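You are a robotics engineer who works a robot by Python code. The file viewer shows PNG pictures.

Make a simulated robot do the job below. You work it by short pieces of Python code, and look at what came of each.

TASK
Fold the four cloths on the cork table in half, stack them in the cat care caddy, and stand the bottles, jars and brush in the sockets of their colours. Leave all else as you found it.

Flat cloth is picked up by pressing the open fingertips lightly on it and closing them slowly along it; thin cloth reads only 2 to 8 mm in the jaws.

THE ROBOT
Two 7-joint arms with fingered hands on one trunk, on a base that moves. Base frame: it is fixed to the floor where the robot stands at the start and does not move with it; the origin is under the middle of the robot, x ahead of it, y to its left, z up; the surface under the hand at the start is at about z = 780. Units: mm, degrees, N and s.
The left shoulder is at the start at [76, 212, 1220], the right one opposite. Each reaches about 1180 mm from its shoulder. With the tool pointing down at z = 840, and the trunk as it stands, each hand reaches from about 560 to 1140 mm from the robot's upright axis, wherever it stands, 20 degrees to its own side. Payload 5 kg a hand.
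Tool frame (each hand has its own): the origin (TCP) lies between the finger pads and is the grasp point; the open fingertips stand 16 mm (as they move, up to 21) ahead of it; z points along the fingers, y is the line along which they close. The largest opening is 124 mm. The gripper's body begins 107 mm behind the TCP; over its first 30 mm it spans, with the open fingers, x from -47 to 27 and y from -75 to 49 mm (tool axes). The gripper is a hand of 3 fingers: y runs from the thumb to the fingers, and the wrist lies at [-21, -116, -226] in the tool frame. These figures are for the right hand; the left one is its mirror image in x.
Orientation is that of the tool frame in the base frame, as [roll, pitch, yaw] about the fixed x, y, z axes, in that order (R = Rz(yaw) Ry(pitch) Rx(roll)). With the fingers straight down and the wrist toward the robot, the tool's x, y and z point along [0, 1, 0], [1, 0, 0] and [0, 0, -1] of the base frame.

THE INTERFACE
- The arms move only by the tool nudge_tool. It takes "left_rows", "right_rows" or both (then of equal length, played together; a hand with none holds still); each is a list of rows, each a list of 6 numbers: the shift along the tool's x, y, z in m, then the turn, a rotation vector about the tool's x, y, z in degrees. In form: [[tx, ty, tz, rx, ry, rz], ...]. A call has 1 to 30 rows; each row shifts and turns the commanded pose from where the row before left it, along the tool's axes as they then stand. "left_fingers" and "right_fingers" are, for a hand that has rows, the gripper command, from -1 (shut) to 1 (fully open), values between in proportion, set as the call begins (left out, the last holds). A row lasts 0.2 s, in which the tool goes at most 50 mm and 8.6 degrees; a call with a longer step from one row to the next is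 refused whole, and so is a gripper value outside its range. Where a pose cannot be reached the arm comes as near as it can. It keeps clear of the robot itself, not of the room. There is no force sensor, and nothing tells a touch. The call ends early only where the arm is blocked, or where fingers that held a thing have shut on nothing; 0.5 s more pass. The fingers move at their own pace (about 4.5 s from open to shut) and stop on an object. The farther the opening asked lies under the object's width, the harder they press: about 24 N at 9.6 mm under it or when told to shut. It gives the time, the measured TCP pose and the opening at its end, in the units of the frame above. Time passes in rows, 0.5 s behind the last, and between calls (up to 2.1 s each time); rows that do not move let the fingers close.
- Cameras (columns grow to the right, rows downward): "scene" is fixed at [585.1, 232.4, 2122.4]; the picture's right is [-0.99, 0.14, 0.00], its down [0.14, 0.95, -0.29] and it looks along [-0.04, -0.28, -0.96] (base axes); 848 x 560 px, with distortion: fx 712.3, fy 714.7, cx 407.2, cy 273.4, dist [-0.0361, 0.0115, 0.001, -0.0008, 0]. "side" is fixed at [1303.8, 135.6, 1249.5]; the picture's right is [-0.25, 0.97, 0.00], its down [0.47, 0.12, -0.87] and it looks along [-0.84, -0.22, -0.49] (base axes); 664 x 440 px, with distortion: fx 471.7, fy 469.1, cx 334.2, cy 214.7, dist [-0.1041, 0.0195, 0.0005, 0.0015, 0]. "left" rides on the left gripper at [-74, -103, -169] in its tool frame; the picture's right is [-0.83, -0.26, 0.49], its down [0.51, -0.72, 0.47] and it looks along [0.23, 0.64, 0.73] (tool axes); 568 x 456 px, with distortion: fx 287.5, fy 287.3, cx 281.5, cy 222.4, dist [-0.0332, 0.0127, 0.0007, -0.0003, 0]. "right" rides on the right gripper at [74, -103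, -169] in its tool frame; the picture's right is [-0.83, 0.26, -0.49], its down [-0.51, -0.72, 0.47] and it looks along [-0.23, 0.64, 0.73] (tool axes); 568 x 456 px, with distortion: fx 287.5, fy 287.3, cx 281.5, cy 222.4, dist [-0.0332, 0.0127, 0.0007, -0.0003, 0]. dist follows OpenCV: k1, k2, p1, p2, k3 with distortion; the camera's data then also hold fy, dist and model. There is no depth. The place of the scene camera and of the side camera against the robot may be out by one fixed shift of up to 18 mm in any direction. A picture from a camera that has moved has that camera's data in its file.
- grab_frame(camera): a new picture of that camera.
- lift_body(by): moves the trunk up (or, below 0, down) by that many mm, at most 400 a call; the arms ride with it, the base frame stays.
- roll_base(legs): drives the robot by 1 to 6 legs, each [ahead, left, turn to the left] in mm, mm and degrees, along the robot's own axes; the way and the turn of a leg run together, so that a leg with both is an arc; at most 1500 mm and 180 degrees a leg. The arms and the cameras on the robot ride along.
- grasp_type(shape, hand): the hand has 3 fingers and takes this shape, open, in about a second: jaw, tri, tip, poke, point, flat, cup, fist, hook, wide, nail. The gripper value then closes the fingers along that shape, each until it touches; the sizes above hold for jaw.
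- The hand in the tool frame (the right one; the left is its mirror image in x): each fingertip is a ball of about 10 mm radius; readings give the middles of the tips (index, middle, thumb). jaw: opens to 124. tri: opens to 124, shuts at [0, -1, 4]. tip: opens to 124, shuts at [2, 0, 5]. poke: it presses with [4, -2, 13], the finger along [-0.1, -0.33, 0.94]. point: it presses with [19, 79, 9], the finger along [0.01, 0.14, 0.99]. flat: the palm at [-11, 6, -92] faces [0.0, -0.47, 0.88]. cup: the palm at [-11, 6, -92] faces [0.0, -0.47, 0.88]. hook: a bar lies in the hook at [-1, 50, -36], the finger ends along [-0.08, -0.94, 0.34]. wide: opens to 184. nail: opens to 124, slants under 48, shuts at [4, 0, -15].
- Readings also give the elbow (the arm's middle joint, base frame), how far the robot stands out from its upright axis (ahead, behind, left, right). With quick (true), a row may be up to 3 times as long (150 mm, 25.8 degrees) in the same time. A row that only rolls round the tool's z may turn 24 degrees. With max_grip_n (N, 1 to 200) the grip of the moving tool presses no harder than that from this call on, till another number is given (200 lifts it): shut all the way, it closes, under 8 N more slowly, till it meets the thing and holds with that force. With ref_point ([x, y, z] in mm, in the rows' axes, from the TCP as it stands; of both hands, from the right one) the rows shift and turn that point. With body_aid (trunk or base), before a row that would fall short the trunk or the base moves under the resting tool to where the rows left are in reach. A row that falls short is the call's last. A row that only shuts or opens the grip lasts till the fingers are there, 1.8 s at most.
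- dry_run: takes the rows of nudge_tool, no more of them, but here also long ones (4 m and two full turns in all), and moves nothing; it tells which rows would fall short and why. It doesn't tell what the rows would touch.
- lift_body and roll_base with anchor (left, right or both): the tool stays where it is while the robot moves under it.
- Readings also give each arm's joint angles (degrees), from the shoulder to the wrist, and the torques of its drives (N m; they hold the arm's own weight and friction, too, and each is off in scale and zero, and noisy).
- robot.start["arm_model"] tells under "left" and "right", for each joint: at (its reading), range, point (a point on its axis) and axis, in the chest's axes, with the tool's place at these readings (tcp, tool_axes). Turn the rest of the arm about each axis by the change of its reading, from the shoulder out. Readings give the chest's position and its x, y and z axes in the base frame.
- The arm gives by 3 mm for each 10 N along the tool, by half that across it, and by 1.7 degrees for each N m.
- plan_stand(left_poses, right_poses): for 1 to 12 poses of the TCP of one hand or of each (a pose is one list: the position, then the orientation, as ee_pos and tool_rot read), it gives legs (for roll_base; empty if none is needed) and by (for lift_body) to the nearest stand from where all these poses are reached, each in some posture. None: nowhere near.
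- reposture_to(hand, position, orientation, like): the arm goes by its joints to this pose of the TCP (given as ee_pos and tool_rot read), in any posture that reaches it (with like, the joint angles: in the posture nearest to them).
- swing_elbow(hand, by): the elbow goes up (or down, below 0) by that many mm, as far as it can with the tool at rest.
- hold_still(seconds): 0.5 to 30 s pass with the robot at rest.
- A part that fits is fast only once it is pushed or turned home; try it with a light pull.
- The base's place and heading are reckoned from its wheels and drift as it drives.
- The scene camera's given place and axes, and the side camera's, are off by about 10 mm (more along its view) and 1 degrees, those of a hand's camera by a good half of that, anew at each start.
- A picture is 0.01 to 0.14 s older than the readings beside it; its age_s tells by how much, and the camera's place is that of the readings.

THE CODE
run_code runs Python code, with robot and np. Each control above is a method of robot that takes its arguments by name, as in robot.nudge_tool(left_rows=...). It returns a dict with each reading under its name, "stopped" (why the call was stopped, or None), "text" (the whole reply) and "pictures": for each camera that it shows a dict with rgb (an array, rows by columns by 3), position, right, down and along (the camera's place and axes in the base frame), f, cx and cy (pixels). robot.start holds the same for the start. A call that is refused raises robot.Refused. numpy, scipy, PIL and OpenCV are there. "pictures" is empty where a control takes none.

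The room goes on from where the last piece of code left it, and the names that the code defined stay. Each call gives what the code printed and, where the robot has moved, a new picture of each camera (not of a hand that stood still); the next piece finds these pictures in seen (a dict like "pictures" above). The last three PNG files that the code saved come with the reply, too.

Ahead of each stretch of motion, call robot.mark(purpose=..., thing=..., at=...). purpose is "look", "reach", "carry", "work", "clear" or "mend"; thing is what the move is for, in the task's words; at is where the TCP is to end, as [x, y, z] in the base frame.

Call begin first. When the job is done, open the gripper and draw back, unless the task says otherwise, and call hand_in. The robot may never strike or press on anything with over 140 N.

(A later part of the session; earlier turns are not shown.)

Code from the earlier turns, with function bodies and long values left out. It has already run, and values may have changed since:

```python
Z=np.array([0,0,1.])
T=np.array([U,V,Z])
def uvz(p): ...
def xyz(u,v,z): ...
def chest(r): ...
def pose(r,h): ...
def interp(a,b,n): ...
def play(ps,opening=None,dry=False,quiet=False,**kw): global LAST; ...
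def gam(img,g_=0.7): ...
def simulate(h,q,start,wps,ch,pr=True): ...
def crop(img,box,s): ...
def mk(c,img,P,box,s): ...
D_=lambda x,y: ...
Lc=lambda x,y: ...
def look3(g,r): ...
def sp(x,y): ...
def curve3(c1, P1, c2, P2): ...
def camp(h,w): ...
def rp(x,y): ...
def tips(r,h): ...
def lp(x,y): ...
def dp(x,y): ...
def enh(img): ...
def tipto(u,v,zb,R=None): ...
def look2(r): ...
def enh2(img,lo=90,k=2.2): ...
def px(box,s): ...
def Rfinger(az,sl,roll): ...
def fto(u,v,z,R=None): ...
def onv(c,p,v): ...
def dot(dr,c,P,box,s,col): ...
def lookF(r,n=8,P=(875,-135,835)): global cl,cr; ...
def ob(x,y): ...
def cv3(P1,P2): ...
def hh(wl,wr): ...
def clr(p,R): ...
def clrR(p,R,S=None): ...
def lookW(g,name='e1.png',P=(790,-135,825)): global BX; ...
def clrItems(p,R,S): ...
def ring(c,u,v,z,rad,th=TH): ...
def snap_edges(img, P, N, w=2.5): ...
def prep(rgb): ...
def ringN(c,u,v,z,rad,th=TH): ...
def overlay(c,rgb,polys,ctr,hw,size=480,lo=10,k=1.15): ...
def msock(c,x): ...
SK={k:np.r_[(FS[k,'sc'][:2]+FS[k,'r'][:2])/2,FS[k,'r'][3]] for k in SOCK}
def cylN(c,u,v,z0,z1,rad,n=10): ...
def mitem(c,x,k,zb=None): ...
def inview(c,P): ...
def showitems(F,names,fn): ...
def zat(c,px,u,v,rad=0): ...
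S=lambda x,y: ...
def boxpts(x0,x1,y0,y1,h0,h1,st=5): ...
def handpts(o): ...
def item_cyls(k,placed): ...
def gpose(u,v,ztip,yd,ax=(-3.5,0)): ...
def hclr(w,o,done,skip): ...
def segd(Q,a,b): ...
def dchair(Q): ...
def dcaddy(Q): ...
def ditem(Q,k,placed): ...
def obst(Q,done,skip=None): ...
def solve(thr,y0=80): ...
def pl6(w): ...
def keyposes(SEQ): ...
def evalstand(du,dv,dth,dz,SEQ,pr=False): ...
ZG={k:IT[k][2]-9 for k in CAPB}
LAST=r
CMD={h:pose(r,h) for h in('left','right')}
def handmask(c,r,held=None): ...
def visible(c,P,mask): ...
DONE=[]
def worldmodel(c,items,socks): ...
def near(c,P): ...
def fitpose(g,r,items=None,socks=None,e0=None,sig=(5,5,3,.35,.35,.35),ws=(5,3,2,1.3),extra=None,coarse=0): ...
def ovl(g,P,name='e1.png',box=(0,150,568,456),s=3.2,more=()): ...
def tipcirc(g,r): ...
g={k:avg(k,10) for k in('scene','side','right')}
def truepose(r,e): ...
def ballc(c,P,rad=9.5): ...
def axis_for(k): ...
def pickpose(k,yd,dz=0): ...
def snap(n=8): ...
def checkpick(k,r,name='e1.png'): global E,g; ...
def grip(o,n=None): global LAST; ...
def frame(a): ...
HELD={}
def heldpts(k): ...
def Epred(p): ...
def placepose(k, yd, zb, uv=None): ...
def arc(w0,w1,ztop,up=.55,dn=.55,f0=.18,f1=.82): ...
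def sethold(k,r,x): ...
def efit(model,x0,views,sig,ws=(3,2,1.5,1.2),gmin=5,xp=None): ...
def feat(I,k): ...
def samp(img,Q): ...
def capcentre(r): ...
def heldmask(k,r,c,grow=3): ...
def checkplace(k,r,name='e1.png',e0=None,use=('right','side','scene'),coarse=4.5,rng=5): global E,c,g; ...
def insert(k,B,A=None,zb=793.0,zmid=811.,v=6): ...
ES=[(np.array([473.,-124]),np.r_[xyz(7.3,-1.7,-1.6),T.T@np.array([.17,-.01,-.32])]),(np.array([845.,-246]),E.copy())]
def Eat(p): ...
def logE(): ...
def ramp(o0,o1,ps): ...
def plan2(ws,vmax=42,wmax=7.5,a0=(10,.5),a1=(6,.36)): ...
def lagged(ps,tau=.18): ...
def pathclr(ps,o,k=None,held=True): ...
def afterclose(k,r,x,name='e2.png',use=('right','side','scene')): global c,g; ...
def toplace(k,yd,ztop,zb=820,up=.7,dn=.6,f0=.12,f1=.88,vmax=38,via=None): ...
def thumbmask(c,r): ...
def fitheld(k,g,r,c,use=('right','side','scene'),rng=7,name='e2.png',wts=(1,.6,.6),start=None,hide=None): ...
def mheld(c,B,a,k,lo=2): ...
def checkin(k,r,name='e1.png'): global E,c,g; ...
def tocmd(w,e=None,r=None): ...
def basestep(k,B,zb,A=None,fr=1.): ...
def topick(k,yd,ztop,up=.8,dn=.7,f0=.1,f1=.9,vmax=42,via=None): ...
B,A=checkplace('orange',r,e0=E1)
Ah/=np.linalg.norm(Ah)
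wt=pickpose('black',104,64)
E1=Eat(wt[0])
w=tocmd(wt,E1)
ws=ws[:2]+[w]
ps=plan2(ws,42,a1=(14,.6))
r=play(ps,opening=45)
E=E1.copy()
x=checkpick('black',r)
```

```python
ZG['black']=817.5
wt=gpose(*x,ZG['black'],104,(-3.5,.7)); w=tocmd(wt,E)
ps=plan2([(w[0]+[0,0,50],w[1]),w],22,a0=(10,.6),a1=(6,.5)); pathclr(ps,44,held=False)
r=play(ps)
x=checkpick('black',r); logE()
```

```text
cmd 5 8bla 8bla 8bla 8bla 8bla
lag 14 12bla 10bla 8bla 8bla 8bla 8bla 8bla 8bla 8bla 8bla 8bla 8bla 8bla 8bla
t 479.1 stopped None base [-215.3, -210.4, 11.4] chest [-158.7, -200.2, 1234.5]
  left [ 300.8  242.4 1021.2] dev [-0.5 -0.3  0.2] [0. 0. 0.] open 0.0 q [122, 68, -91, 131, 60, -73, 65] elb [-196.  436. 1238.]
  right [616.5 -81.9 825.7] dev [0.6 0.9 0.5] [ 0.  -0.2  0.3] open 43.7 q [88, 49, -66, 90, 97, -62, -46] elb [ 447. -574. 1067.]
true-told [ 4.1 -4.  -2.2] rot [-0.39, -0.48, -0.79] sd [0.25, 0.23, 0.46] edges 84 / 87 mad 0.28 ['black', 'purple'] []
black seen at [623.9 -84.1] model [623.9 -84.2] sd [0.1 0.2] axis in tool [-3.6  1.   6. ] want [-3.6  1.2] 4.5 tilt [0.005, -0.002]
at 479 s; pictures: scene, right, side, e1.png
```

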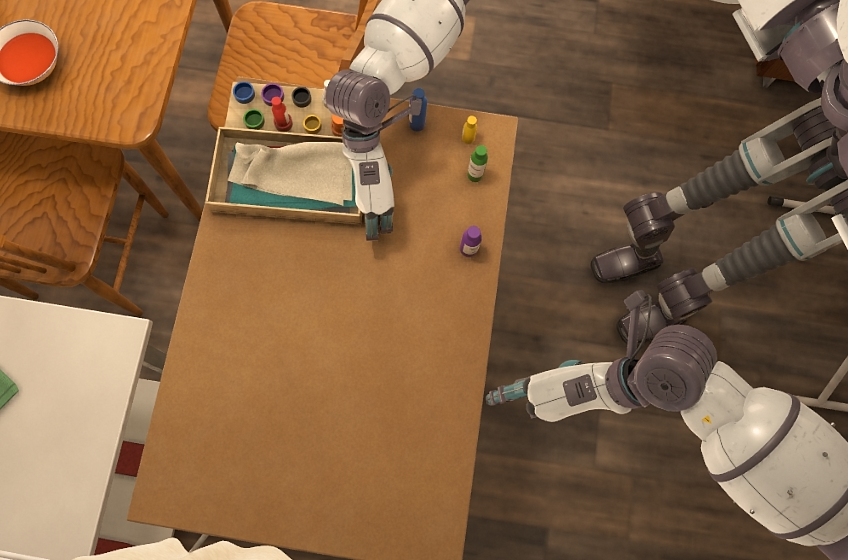

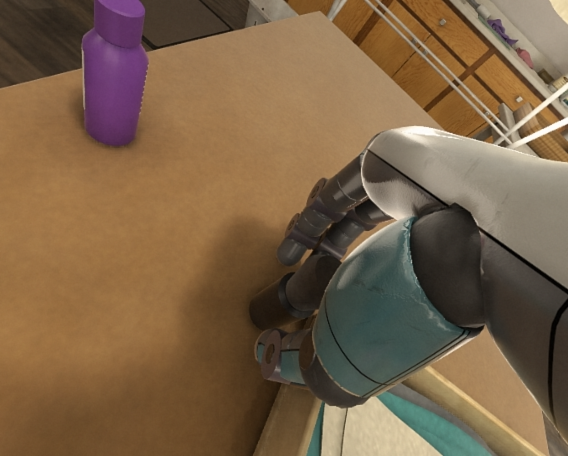

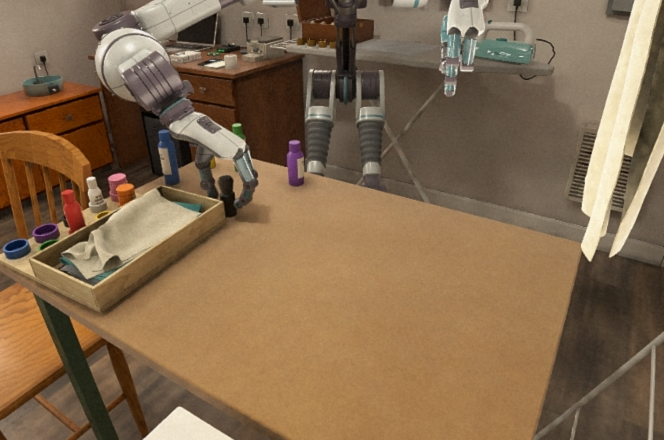

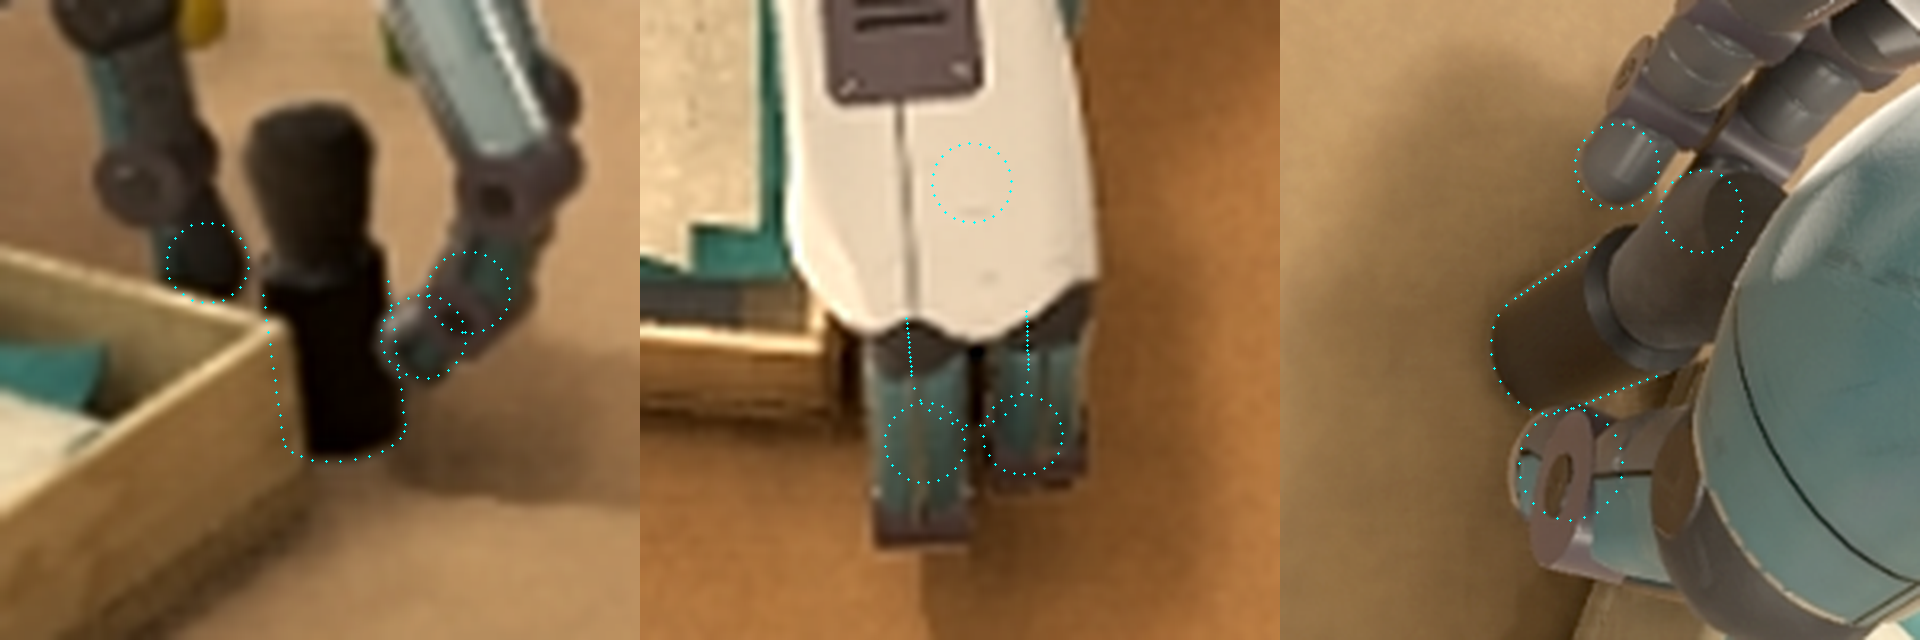

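```python
r=grip(0,10)
B,A=afterclose('black',r,x,use=('right','side'))
if np.degrees(np.arccos(A[2]))<2: HELD['a']=truepose(r,E)[1].T@Z
for zt in(912,930):
    ps,w,E1=toplace('black',121,zt,zb=818,up=.75,dn=.7); print(zt); pathclr(ps,23,'black')
wf=placepose('black',121,793); print('final',hclr(wf,23,DONE,'black'),hclr(wf,42,DONE,'black'))
```

```text
t 481.0 None opening 23.6 [[8.4, 19.7, 4.1], [-15.9, 19.4, 5.4], [1.0, -22.6, 3.3]] dev [0.6 0.7 0.1]
black coarse [1.0, -2.0, 0.0, 0.0, 0.0] base in tool [-3.1  0.2 41.5] cap [-3.3  1. ] tips say [-3.5 -0. ] sd [0.39, 0.55, 0.57, 0.81, 1.16] 
 lean deg (u,v) [-0.3  1.5] base [623.8 -85.4 781.6] off socket [-198.5  225.4]
912
cmd 15 8cad 12cad 18*cad 23*cad 36*cad 37*cad 24*cad 24*cad 24*cad 25*ora 27*whi 24red 18red 15red 13red
lag 34 8cad 8cad 8cad 9cad 12cad 13cad 18cad 18*cad 17*cad 21*cad 26*cad 31*cad 33*cad 29*cad 23*cad 23*cad 24*cad 24*cad 24*cad 24*cad 25*ora 27*ora 30*whi 25*whi 25*whi 21red 19red 18red 17red 16red 14red 14red 13red 13red
930
cmd 16 8cad 12cad 18*cad 23*cad 47*cad 55*cad 43*cad 42*cad 42*cad 43*ora 40*whi 33*whi 23red 18red 15red 13red
lag 36 8cad 8cad 8cad 9cad 12cad 13cad 18cad 18*cad 20*cad 28*cad 36*cad 43*cad 48*cad 50*cad 43*cad 41*cad 41*cad 42*cad 42*cad 42*cad 42*cad 43*ora 44*ora 36*whi 31*whi 28*whi 24red 20red 18red 18red 17red 15red 14red 13red 13red 13red
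final (np.float64(13.327098089691727), 'red') (np.float64(13.276489509350696), 'red')
at 481 s; pictures: scene, right, side, e2.png
```

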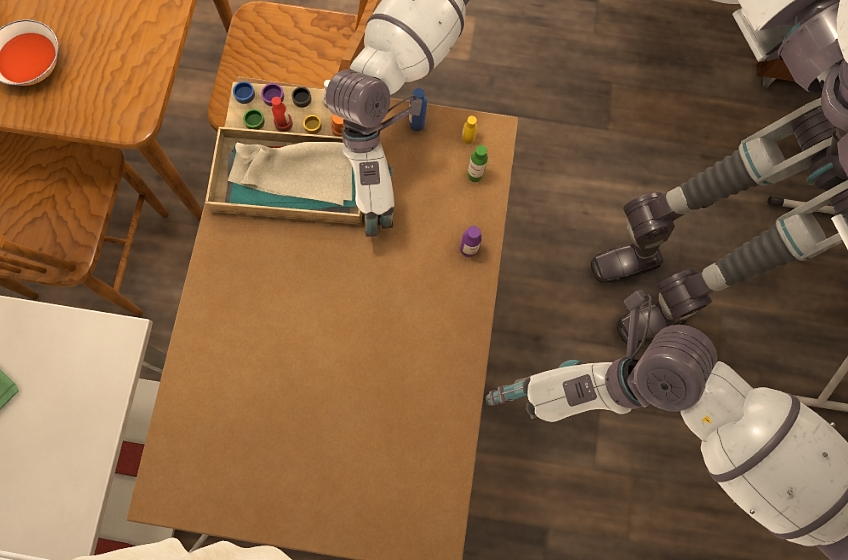

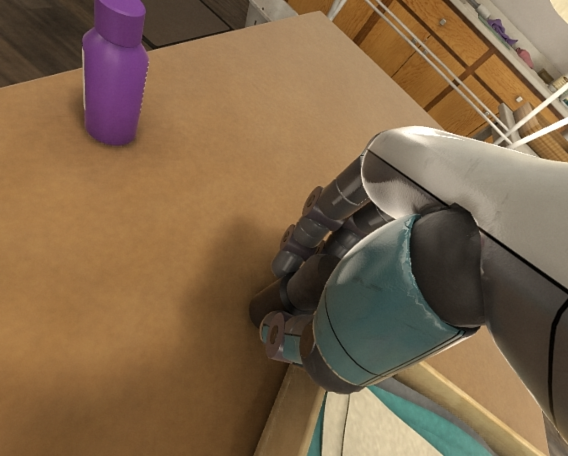

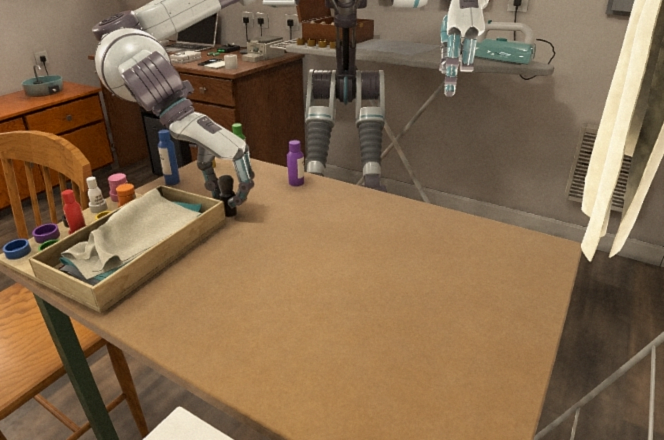

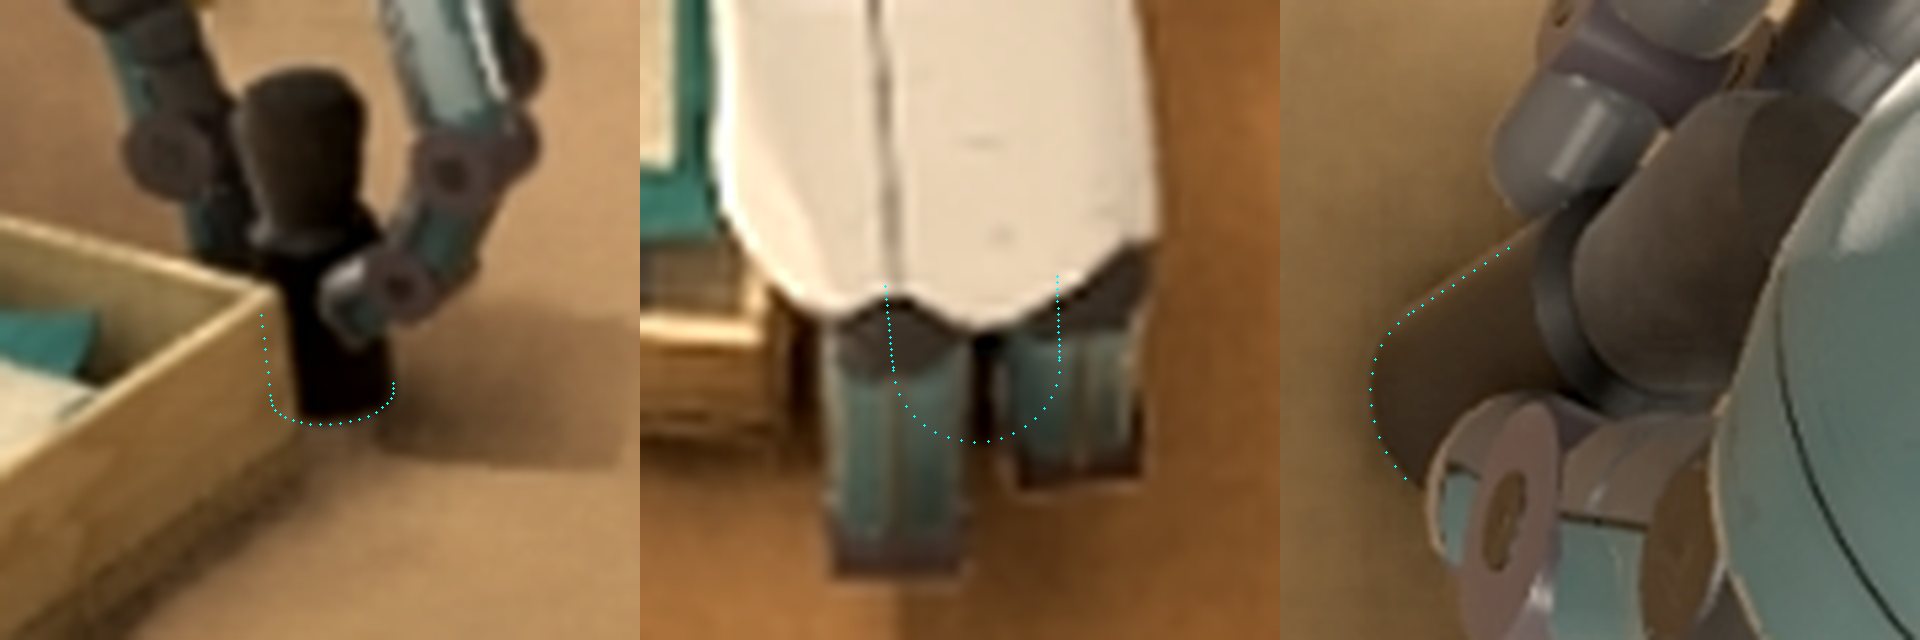

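```python
ps,w,E1=toplace('black',121,918,zb=819,up=.75,dn=.7)
assert play(ps,dry=True)
robot.mark(purpose='carry',thing='brush',at=(w[0]-[0,0,26]).tolist())
r=play(ps); print(r['right_fingertips'])
B,A=checkplace('black',r,e0=E1,use=('right','side'))
```

```text
dry 15 every row is in reach
t 484.6 stopped None base [-215.3, -210.3, 11.4] chest [-158.7, -200.2, 1233.5]
  left [ 300.8  242.4 1021.3] dev [-0.5 -0.3  0.3] [0. 0. 0.] open 0.0 q [122, 68, -91, 131, 60, -73, 65] elb [-196.  436. 1238.]
  right [ 815.3 -308.4  864.7] dev [-0.1  0.3  1.3] [-0.1 -0.1  0.3] open 22.0 q [98, 46, -62, 44, 108, -93, -98] elb [ 473. -541. 1114.]
[[9.3, 19.1, 4.2], [-15.9, 19.4, 5.4], [0.5, -23.2, 2.5]]
true-told [ 0.9 -3.  -4.9] rot [-0.2, 0.28, -0.29] sd [0.21, 0.25, 0.39] edges 123 / 129 mad 0.12 [] ['yellow', 'black', 'purple', 'green', 'blue']
black coarse [1.0, 0.0, 0.0, 0.0, 0.0] base in tool [-2.4  0.1 41.5] cap [-3.2  0.4] tips say [-3.5 -0.3] sd [0.41, 0.6, 0.79, 0.89, 1.22] 
 lean deg (u,v) [0.6 0.7] base [ 818.3 -309.9  818.3] off socket [-4.   0.8]
at 485 s; pictures: scene, right, side, e3.png, e1.png
```

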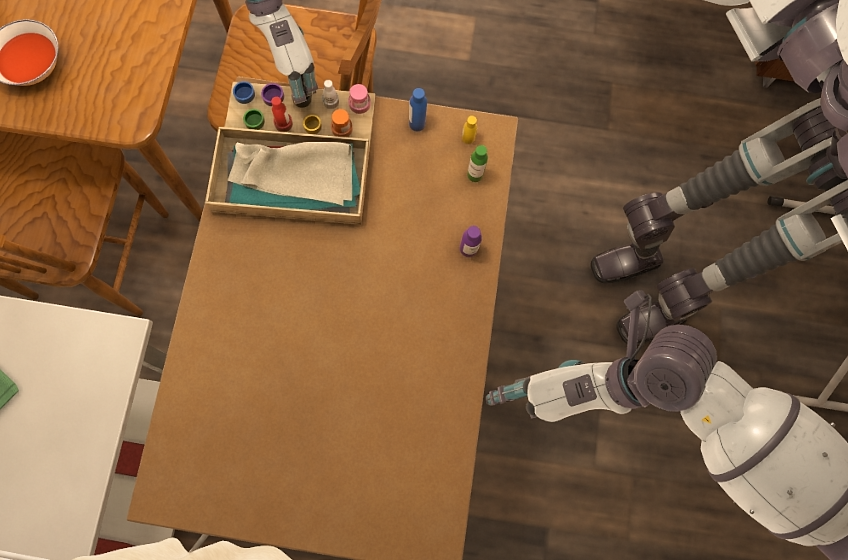

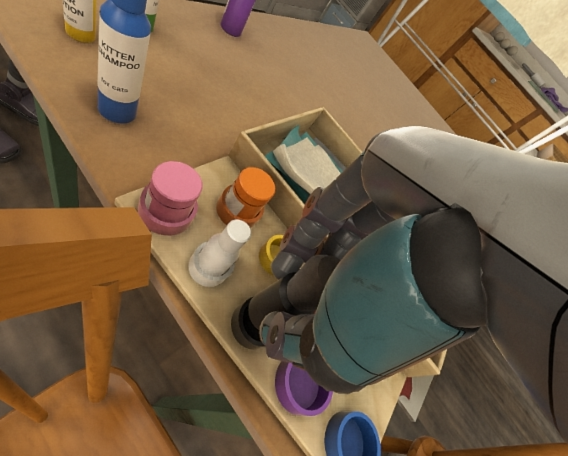

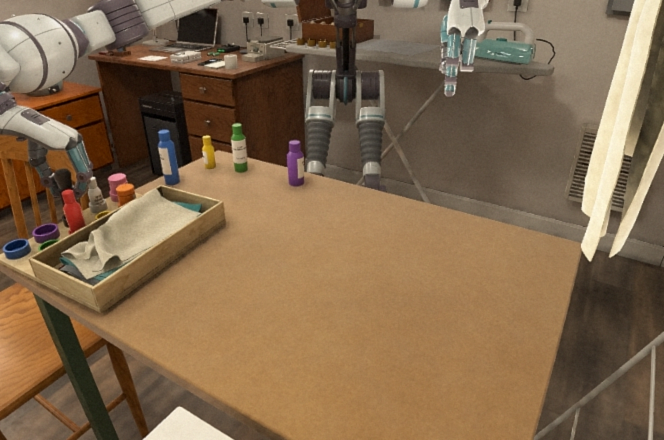

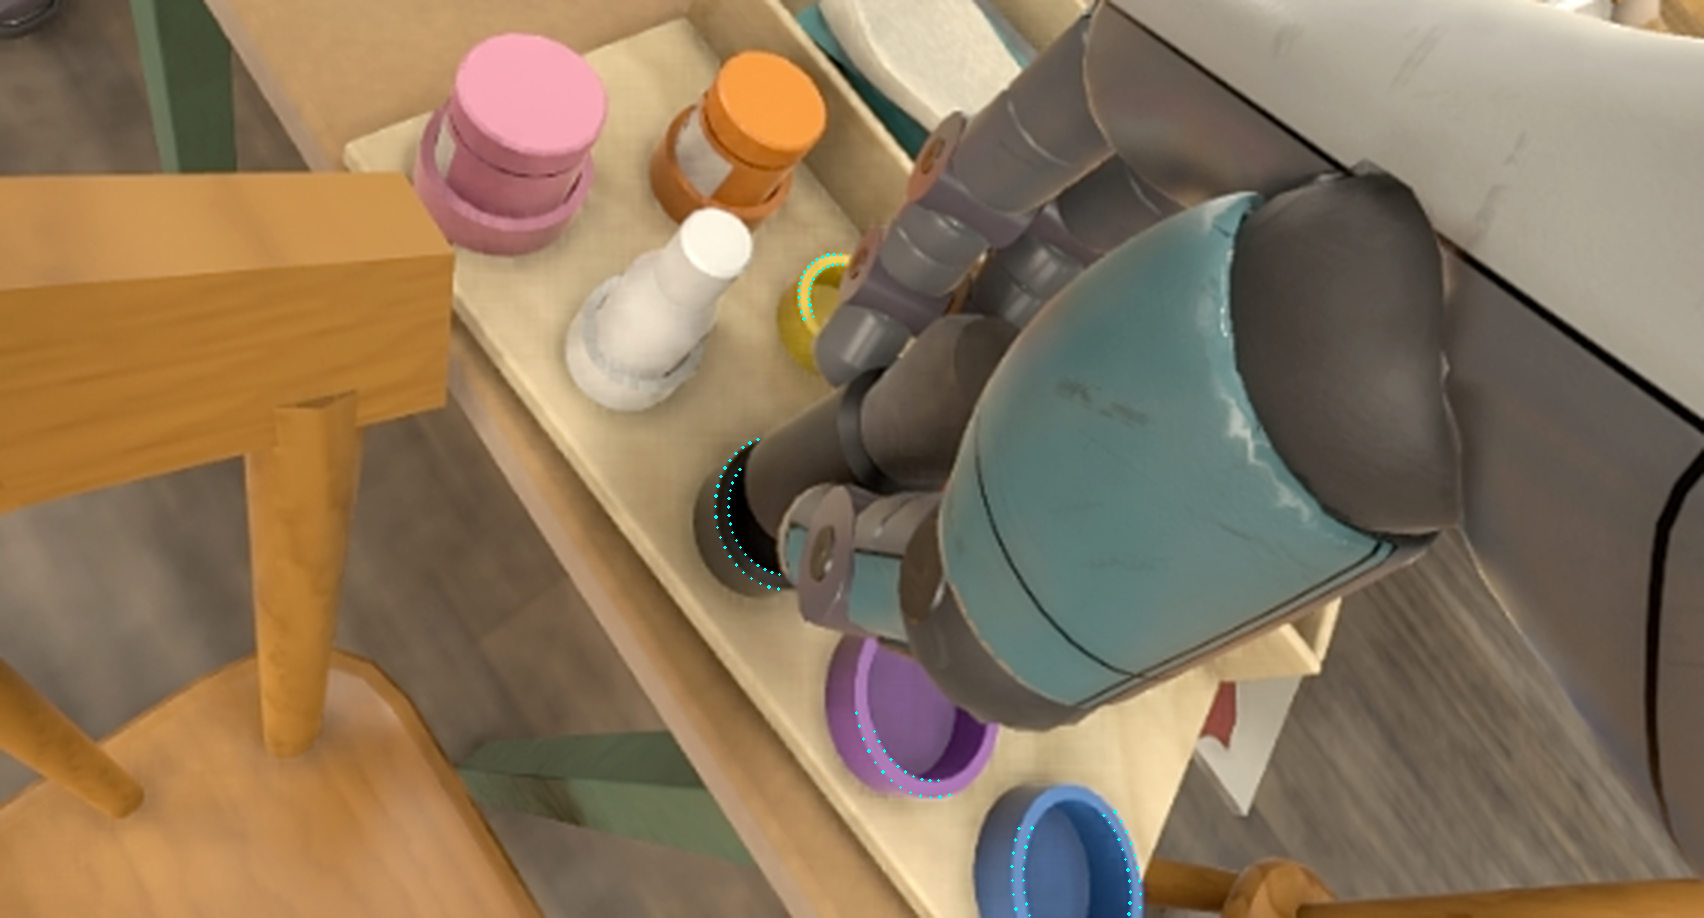

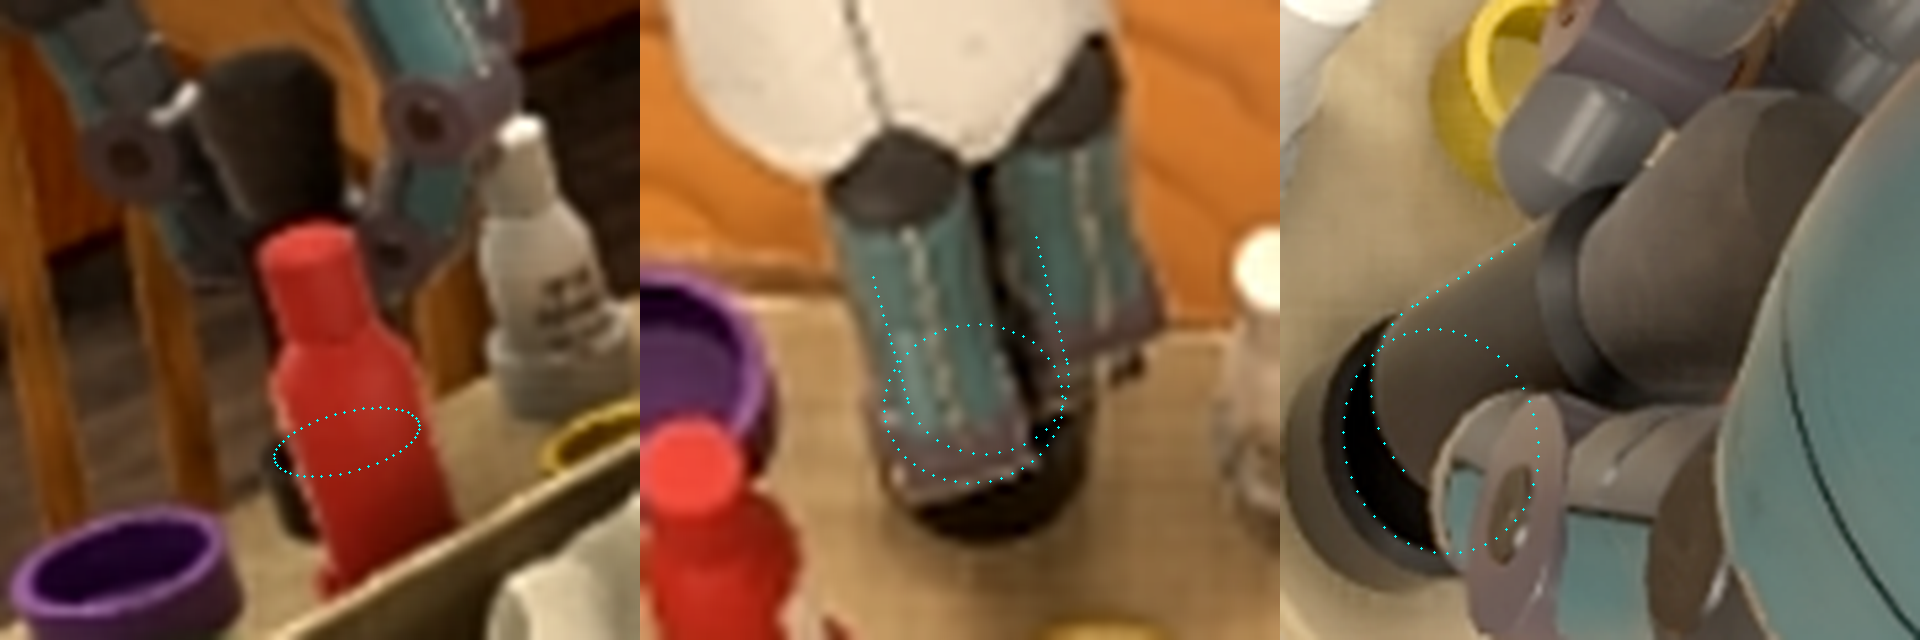

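```python
logE()
w=basestep('black',B+xyz(.26,.15,0),811)
r=play({'right':[(w[0]+[0,0,3],w[1]),w]})
B,A=checkplace('black',r,coarse=0,rng=1,use=('right',))
crop(enh2(gam(gam(g['right']['rgb'])),0,1.3),(215,270,315,360),10).save('e2.png')
```

```text
t 485.5 stopped None base [-215.3, -210.4, 11.4] chest [-158.8, -200.2, 1233.5]
  left [ 300.7  242.4 1021.2] dev [-0.6 -0.3  0.2] [0.  0.1 0. ] open 0.0 q [122, 68, -91, 131, 60, -73, 65] elb [-196.  436. 1238.]
  right [ 819.  -309.   857.2] dev [0.2 0.3 0.5] [-0.1 -0.1  0.3] open 22.0 q [98, 45, -62, 42, 108, -93, -99] elb [ 474. -534. 1112.]
true-told [ 0.6 -2.9 -5. ] rot [-0.12, 0.33, -0.22] sd [0.23, 0.28, 0.43] edges 96 / 96 mad 0.13 [] ['yellow', 'black', 'purple', 'green', 'blue']
black coarse [1.0, 0.0, 0.0, 0.0, 0.0] base in tool [-1.9  0.8 41.5] cap [-3.5  0.1] tips say [-3.5 -0.3] sd [0.41, 0.6, 0.79, 0.95, 1.19] 
 lean deg (u,v) [ 2.5 -0. ] base [ 821.  -310.   810.7] off socket [-1.2  0.7]
at 486 s; pictures: scene, right, side, e3.png, e1.png, e2.png
```

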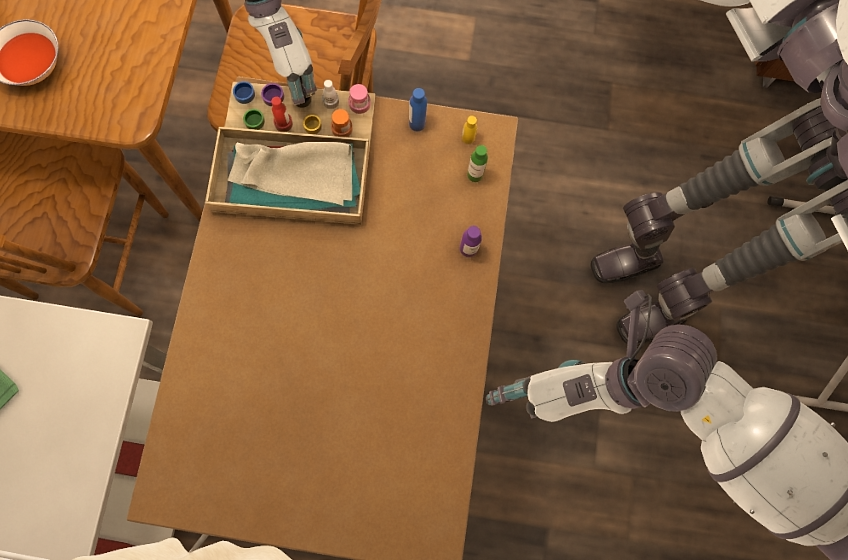

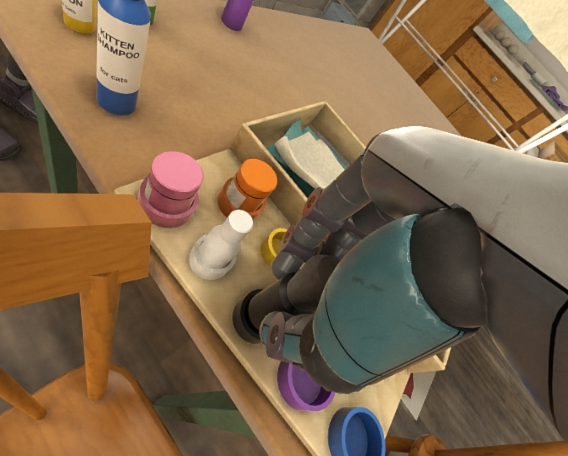

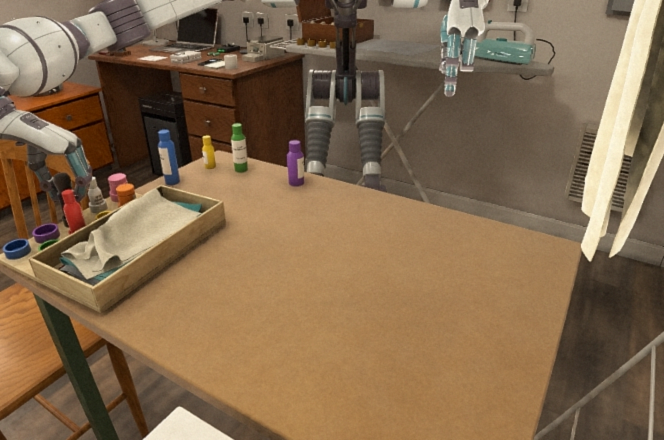

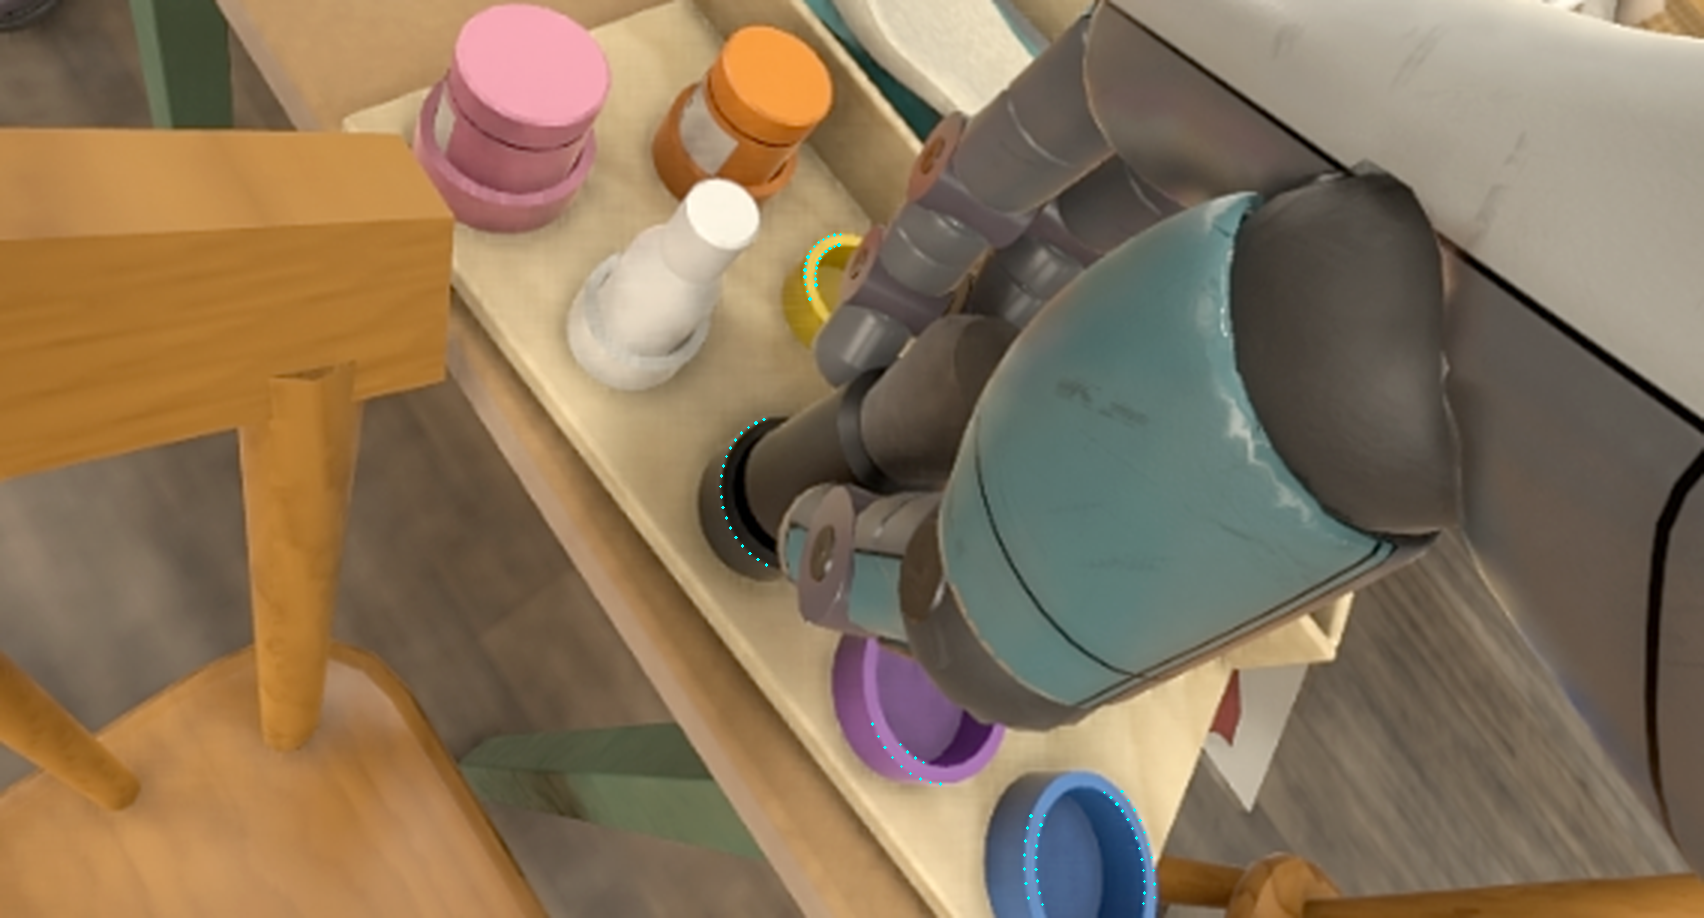

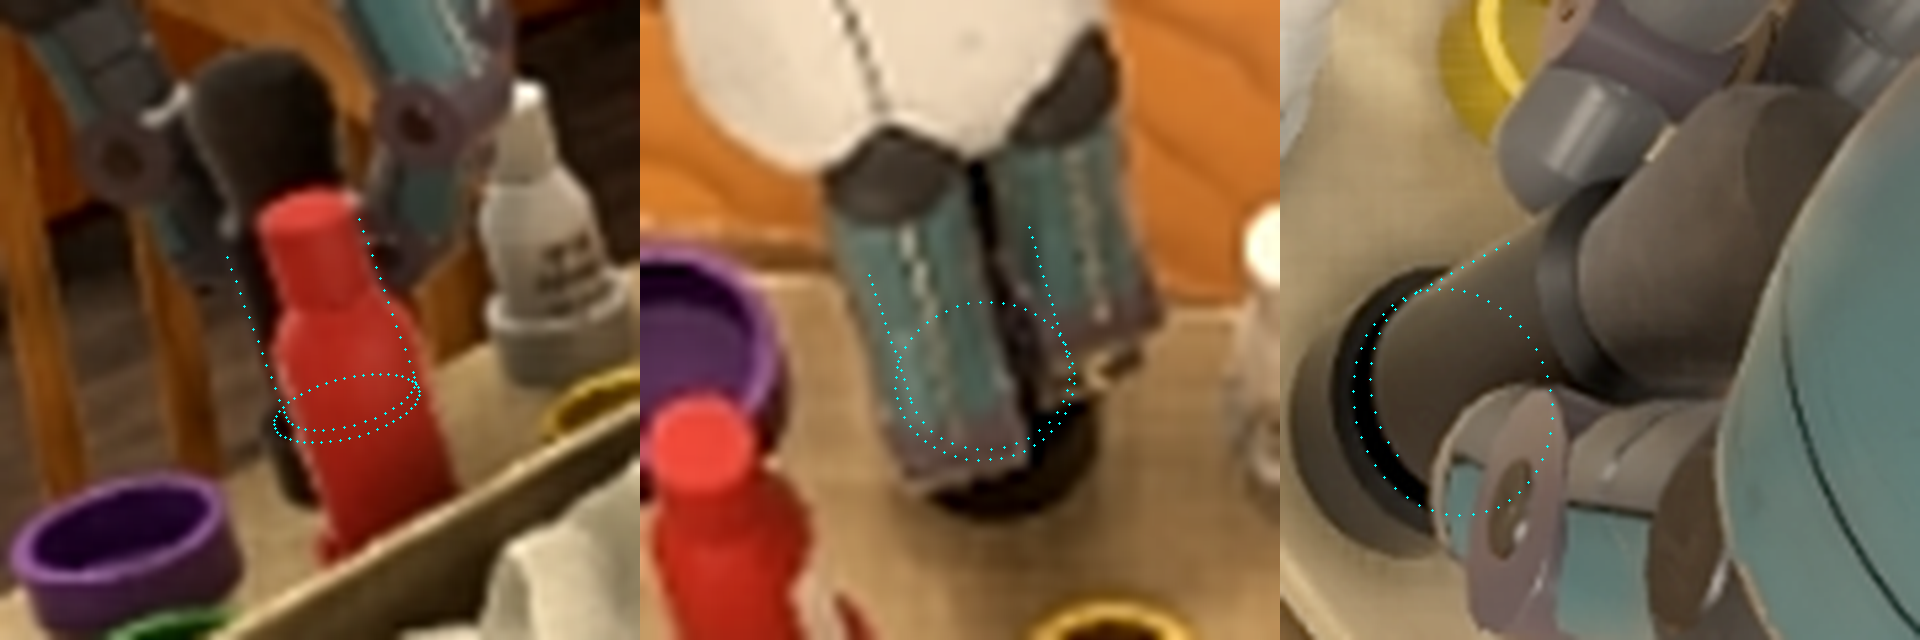

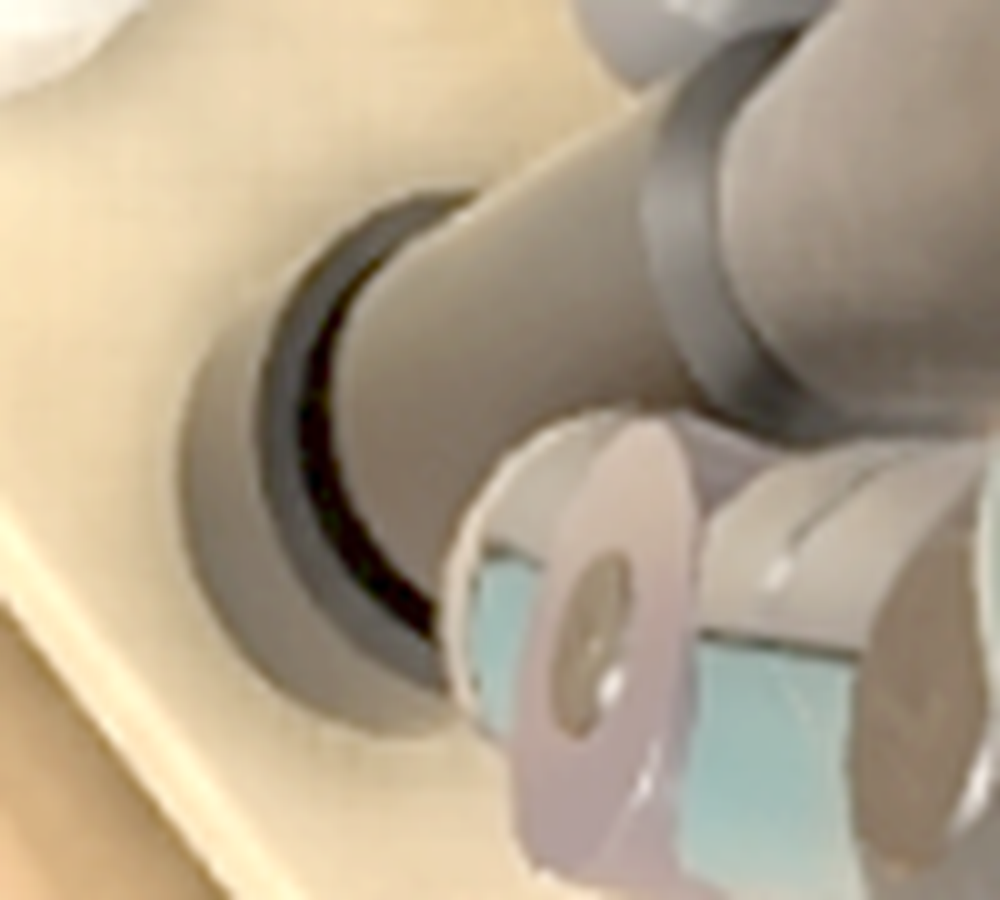

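```python
ps=insert('black',B+xyz(.3,-.15,0),zb=793,zmid=810.3)
r=play(ps,quiet=True); checkin('black',r)
```

```text
base by hand pose [ 822.1 -309.9  793.4] [-0.1  0.8] dev [0.4 0.7 0.8] [[9.3, 19.4, 5.6], [-15.0, 19.0, 5.0], [0.5, -23.2, 2.5]] [39.18, 11.39, 10.14, 7.01, 1.22, -0.39, 0.14]
at 487 s; pictures: scene, right, side, e1.png
```

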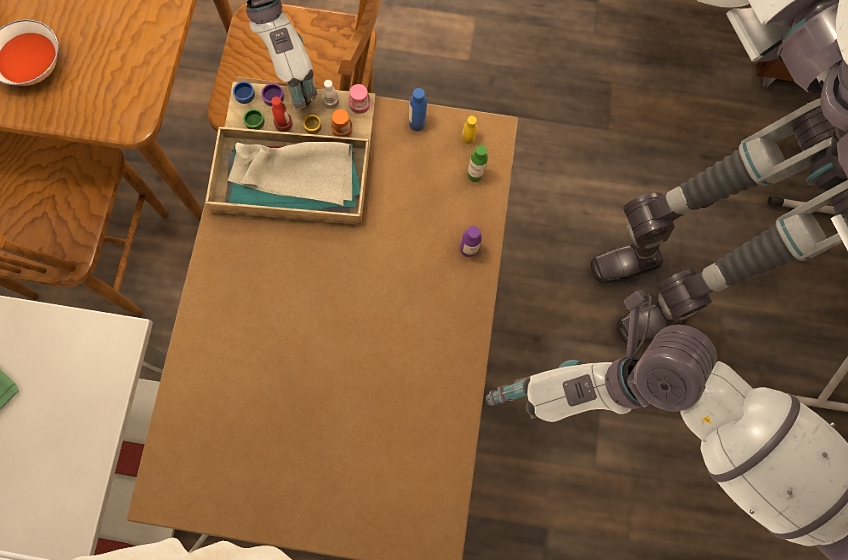

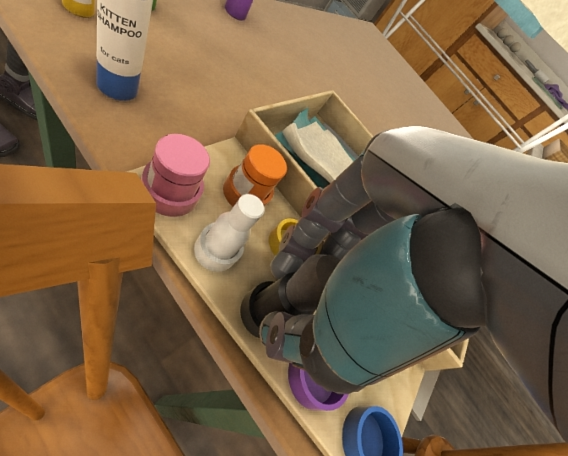

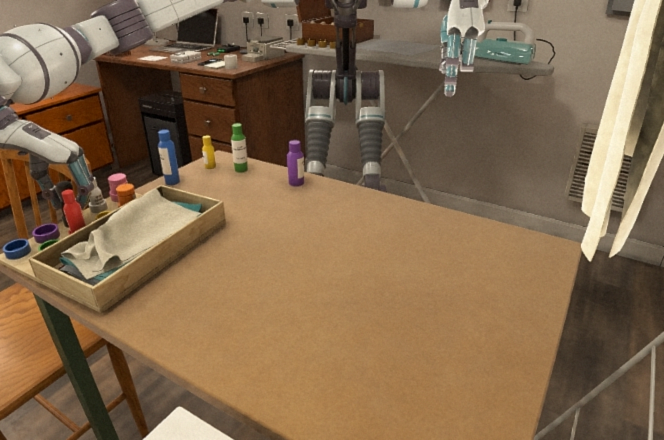

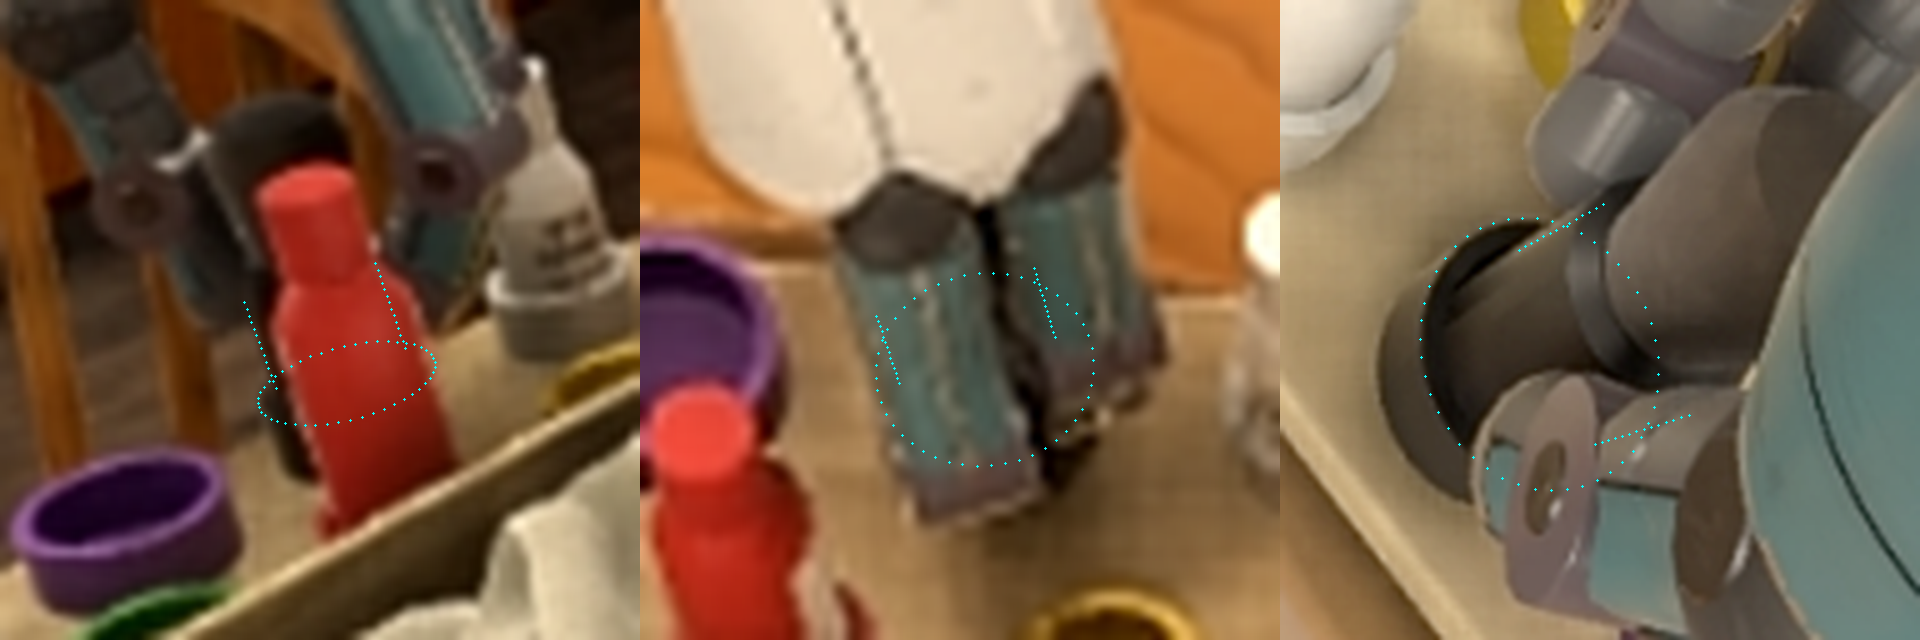

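```python
DONE.append('black')
ES=[(a,b,y) for (a,b),y in zip(ES,[35,35,48,14,5,6,3,1,104,104,121])]; print(len(ES))
def ydof(R): y=T@R[:,1]; return np.degrees(np.arctan2(y[1],y[0]))
def Eat(p,R=None):
    yd=ydof(CMD['right'][1] if R is None else R); q=np.r_[uvz(p)[:2],yd*3]; Pm=np.array([np.r_[a,y*3] for a,_,y in ES]); Em=np.array([b for _,b,_ in ES])
    K=lambda a,b:np.exp(-((a[:,None]-b[None])**2).sum(-1)/2/450**2)*4; mu=Em.mean(0)
    return mu+(K(q[None],Pm)@np.linalg.solve(K(Pm,Pm)+.12*np.eye(len(Pm)),Em-mu))[0]
def logE(): p,R=pose(LAST,'right'); ES.append((uvz(p)[:2],E.copy(),ydof(R)))
def topick(k,yd,ztop,up=.8,dn=.7,f0=.1,f1=.9,vmax=42,via=None,a1=(6,.36),a0=(10,.5)):
    wt=pickpose(k,yd); e=Eat(*wt); w=tocmd(wt,e); ws=arc(CMD['right'],w,ztop,up,dn,f0,f1)
    if via is not None:
        m=interp(ws[1],ws[2],2)[0]; ws.insert(2,(m[0]+xyz(*via),m[1]))
    return plan2(ws,vmax,a0=a0,a1=a1),w,e
def toplace(k,yd,ztop,zb=820,up=.7,dn=.6,f0=.12,f1=.88,vmax=38,via=None):
    wt=placepose(k,yd,zb); e=Eat(*wt); w=tocmd(wt,e); ws=arc(CMD['right'],w,ztop,up,dn,f0,f1)
    if via is not None:
        m=interp(ws[1],ws[2],2)[0]; ws.insert(2,(m[0]+xyz(*via),m[1]))
    return plan2(ws,vmax,a0=(8,.5),a1=(8,.4)),w,e
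def axis_for(k): return (-3.4,.7)
for y in(45,50,55,60): print(y,hclr(pickpose('yellow',y),43,DONE,'yellow'))
for y in(55,60,65,70,75,80): w_=gpose(*SK['yellow'][:2],ZG['yellow']+12,y); print(y,hclr(w_,11,DONE,'yellow'),hclr(w_,23,DONE,'yellow'))
ps,w,E1=topick('yellow',52,948,up=.8,f0=.08,via=(0,20,0),a0=(10,.4)); pathclr(ps,43,held=False); print(uvz(E1[:3]),play(ps,dry=True))
```

```text
11
45 (np.float64(29.75207081536435), 'green')
50 (np.float64(26.17801276400212), 'green')
55 (np.float64(22.097133318153027), 'green')
60 (np.float64(17.530010892161876), 'green')
55 (np.float64(8.350979557606331), 'red') (np.float64(8.319250871399941), 'red')
60 (np.float64(11.463395462347217), 'red') (np.float64(11.496929650881588), 'red')
65 (np.float64(14.127375228188587), 'red') (np.float64(13.306247494587437), 'white')
70 (np.float64(16.19043242659448), 'red') (np.float64(13.372972003324955), 'white')
75 (np.float64(17.946282984799836), 'red') (np.float64(12.945241311028143), 'white')
80 (np.float64(17.892405251267185), 'white') (np.float64(12.02563505620879), 'white')
cmd 19 7bla 7bla 7bla 17bla 46red 50cha 44cha 54cha 66blu 34blu 26blu 27blu 32blu 51blu 31gre 17yel 12yel 12yel 11yel
lag 42 7bla 7bla 7bla 7bla 7bla 7bla 7bla 7bla 13bla 25bla 36bla 44bla 49cha 43cha 42cha 45cha 50cha 58cha 70cha 58blu 43blu 30blu 26blu 26blu 26blu 30blu 29blu 34blu 41blu 48blu 40gre 33gre 24yel 17yel 13yel 13yel 12yel 12yel 12yel 11yel 11yel 11yel
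dry 19 every row is in reach
[ 6.2 -2.1 -1.4] True
at 487 s; pictures: scene, side
```

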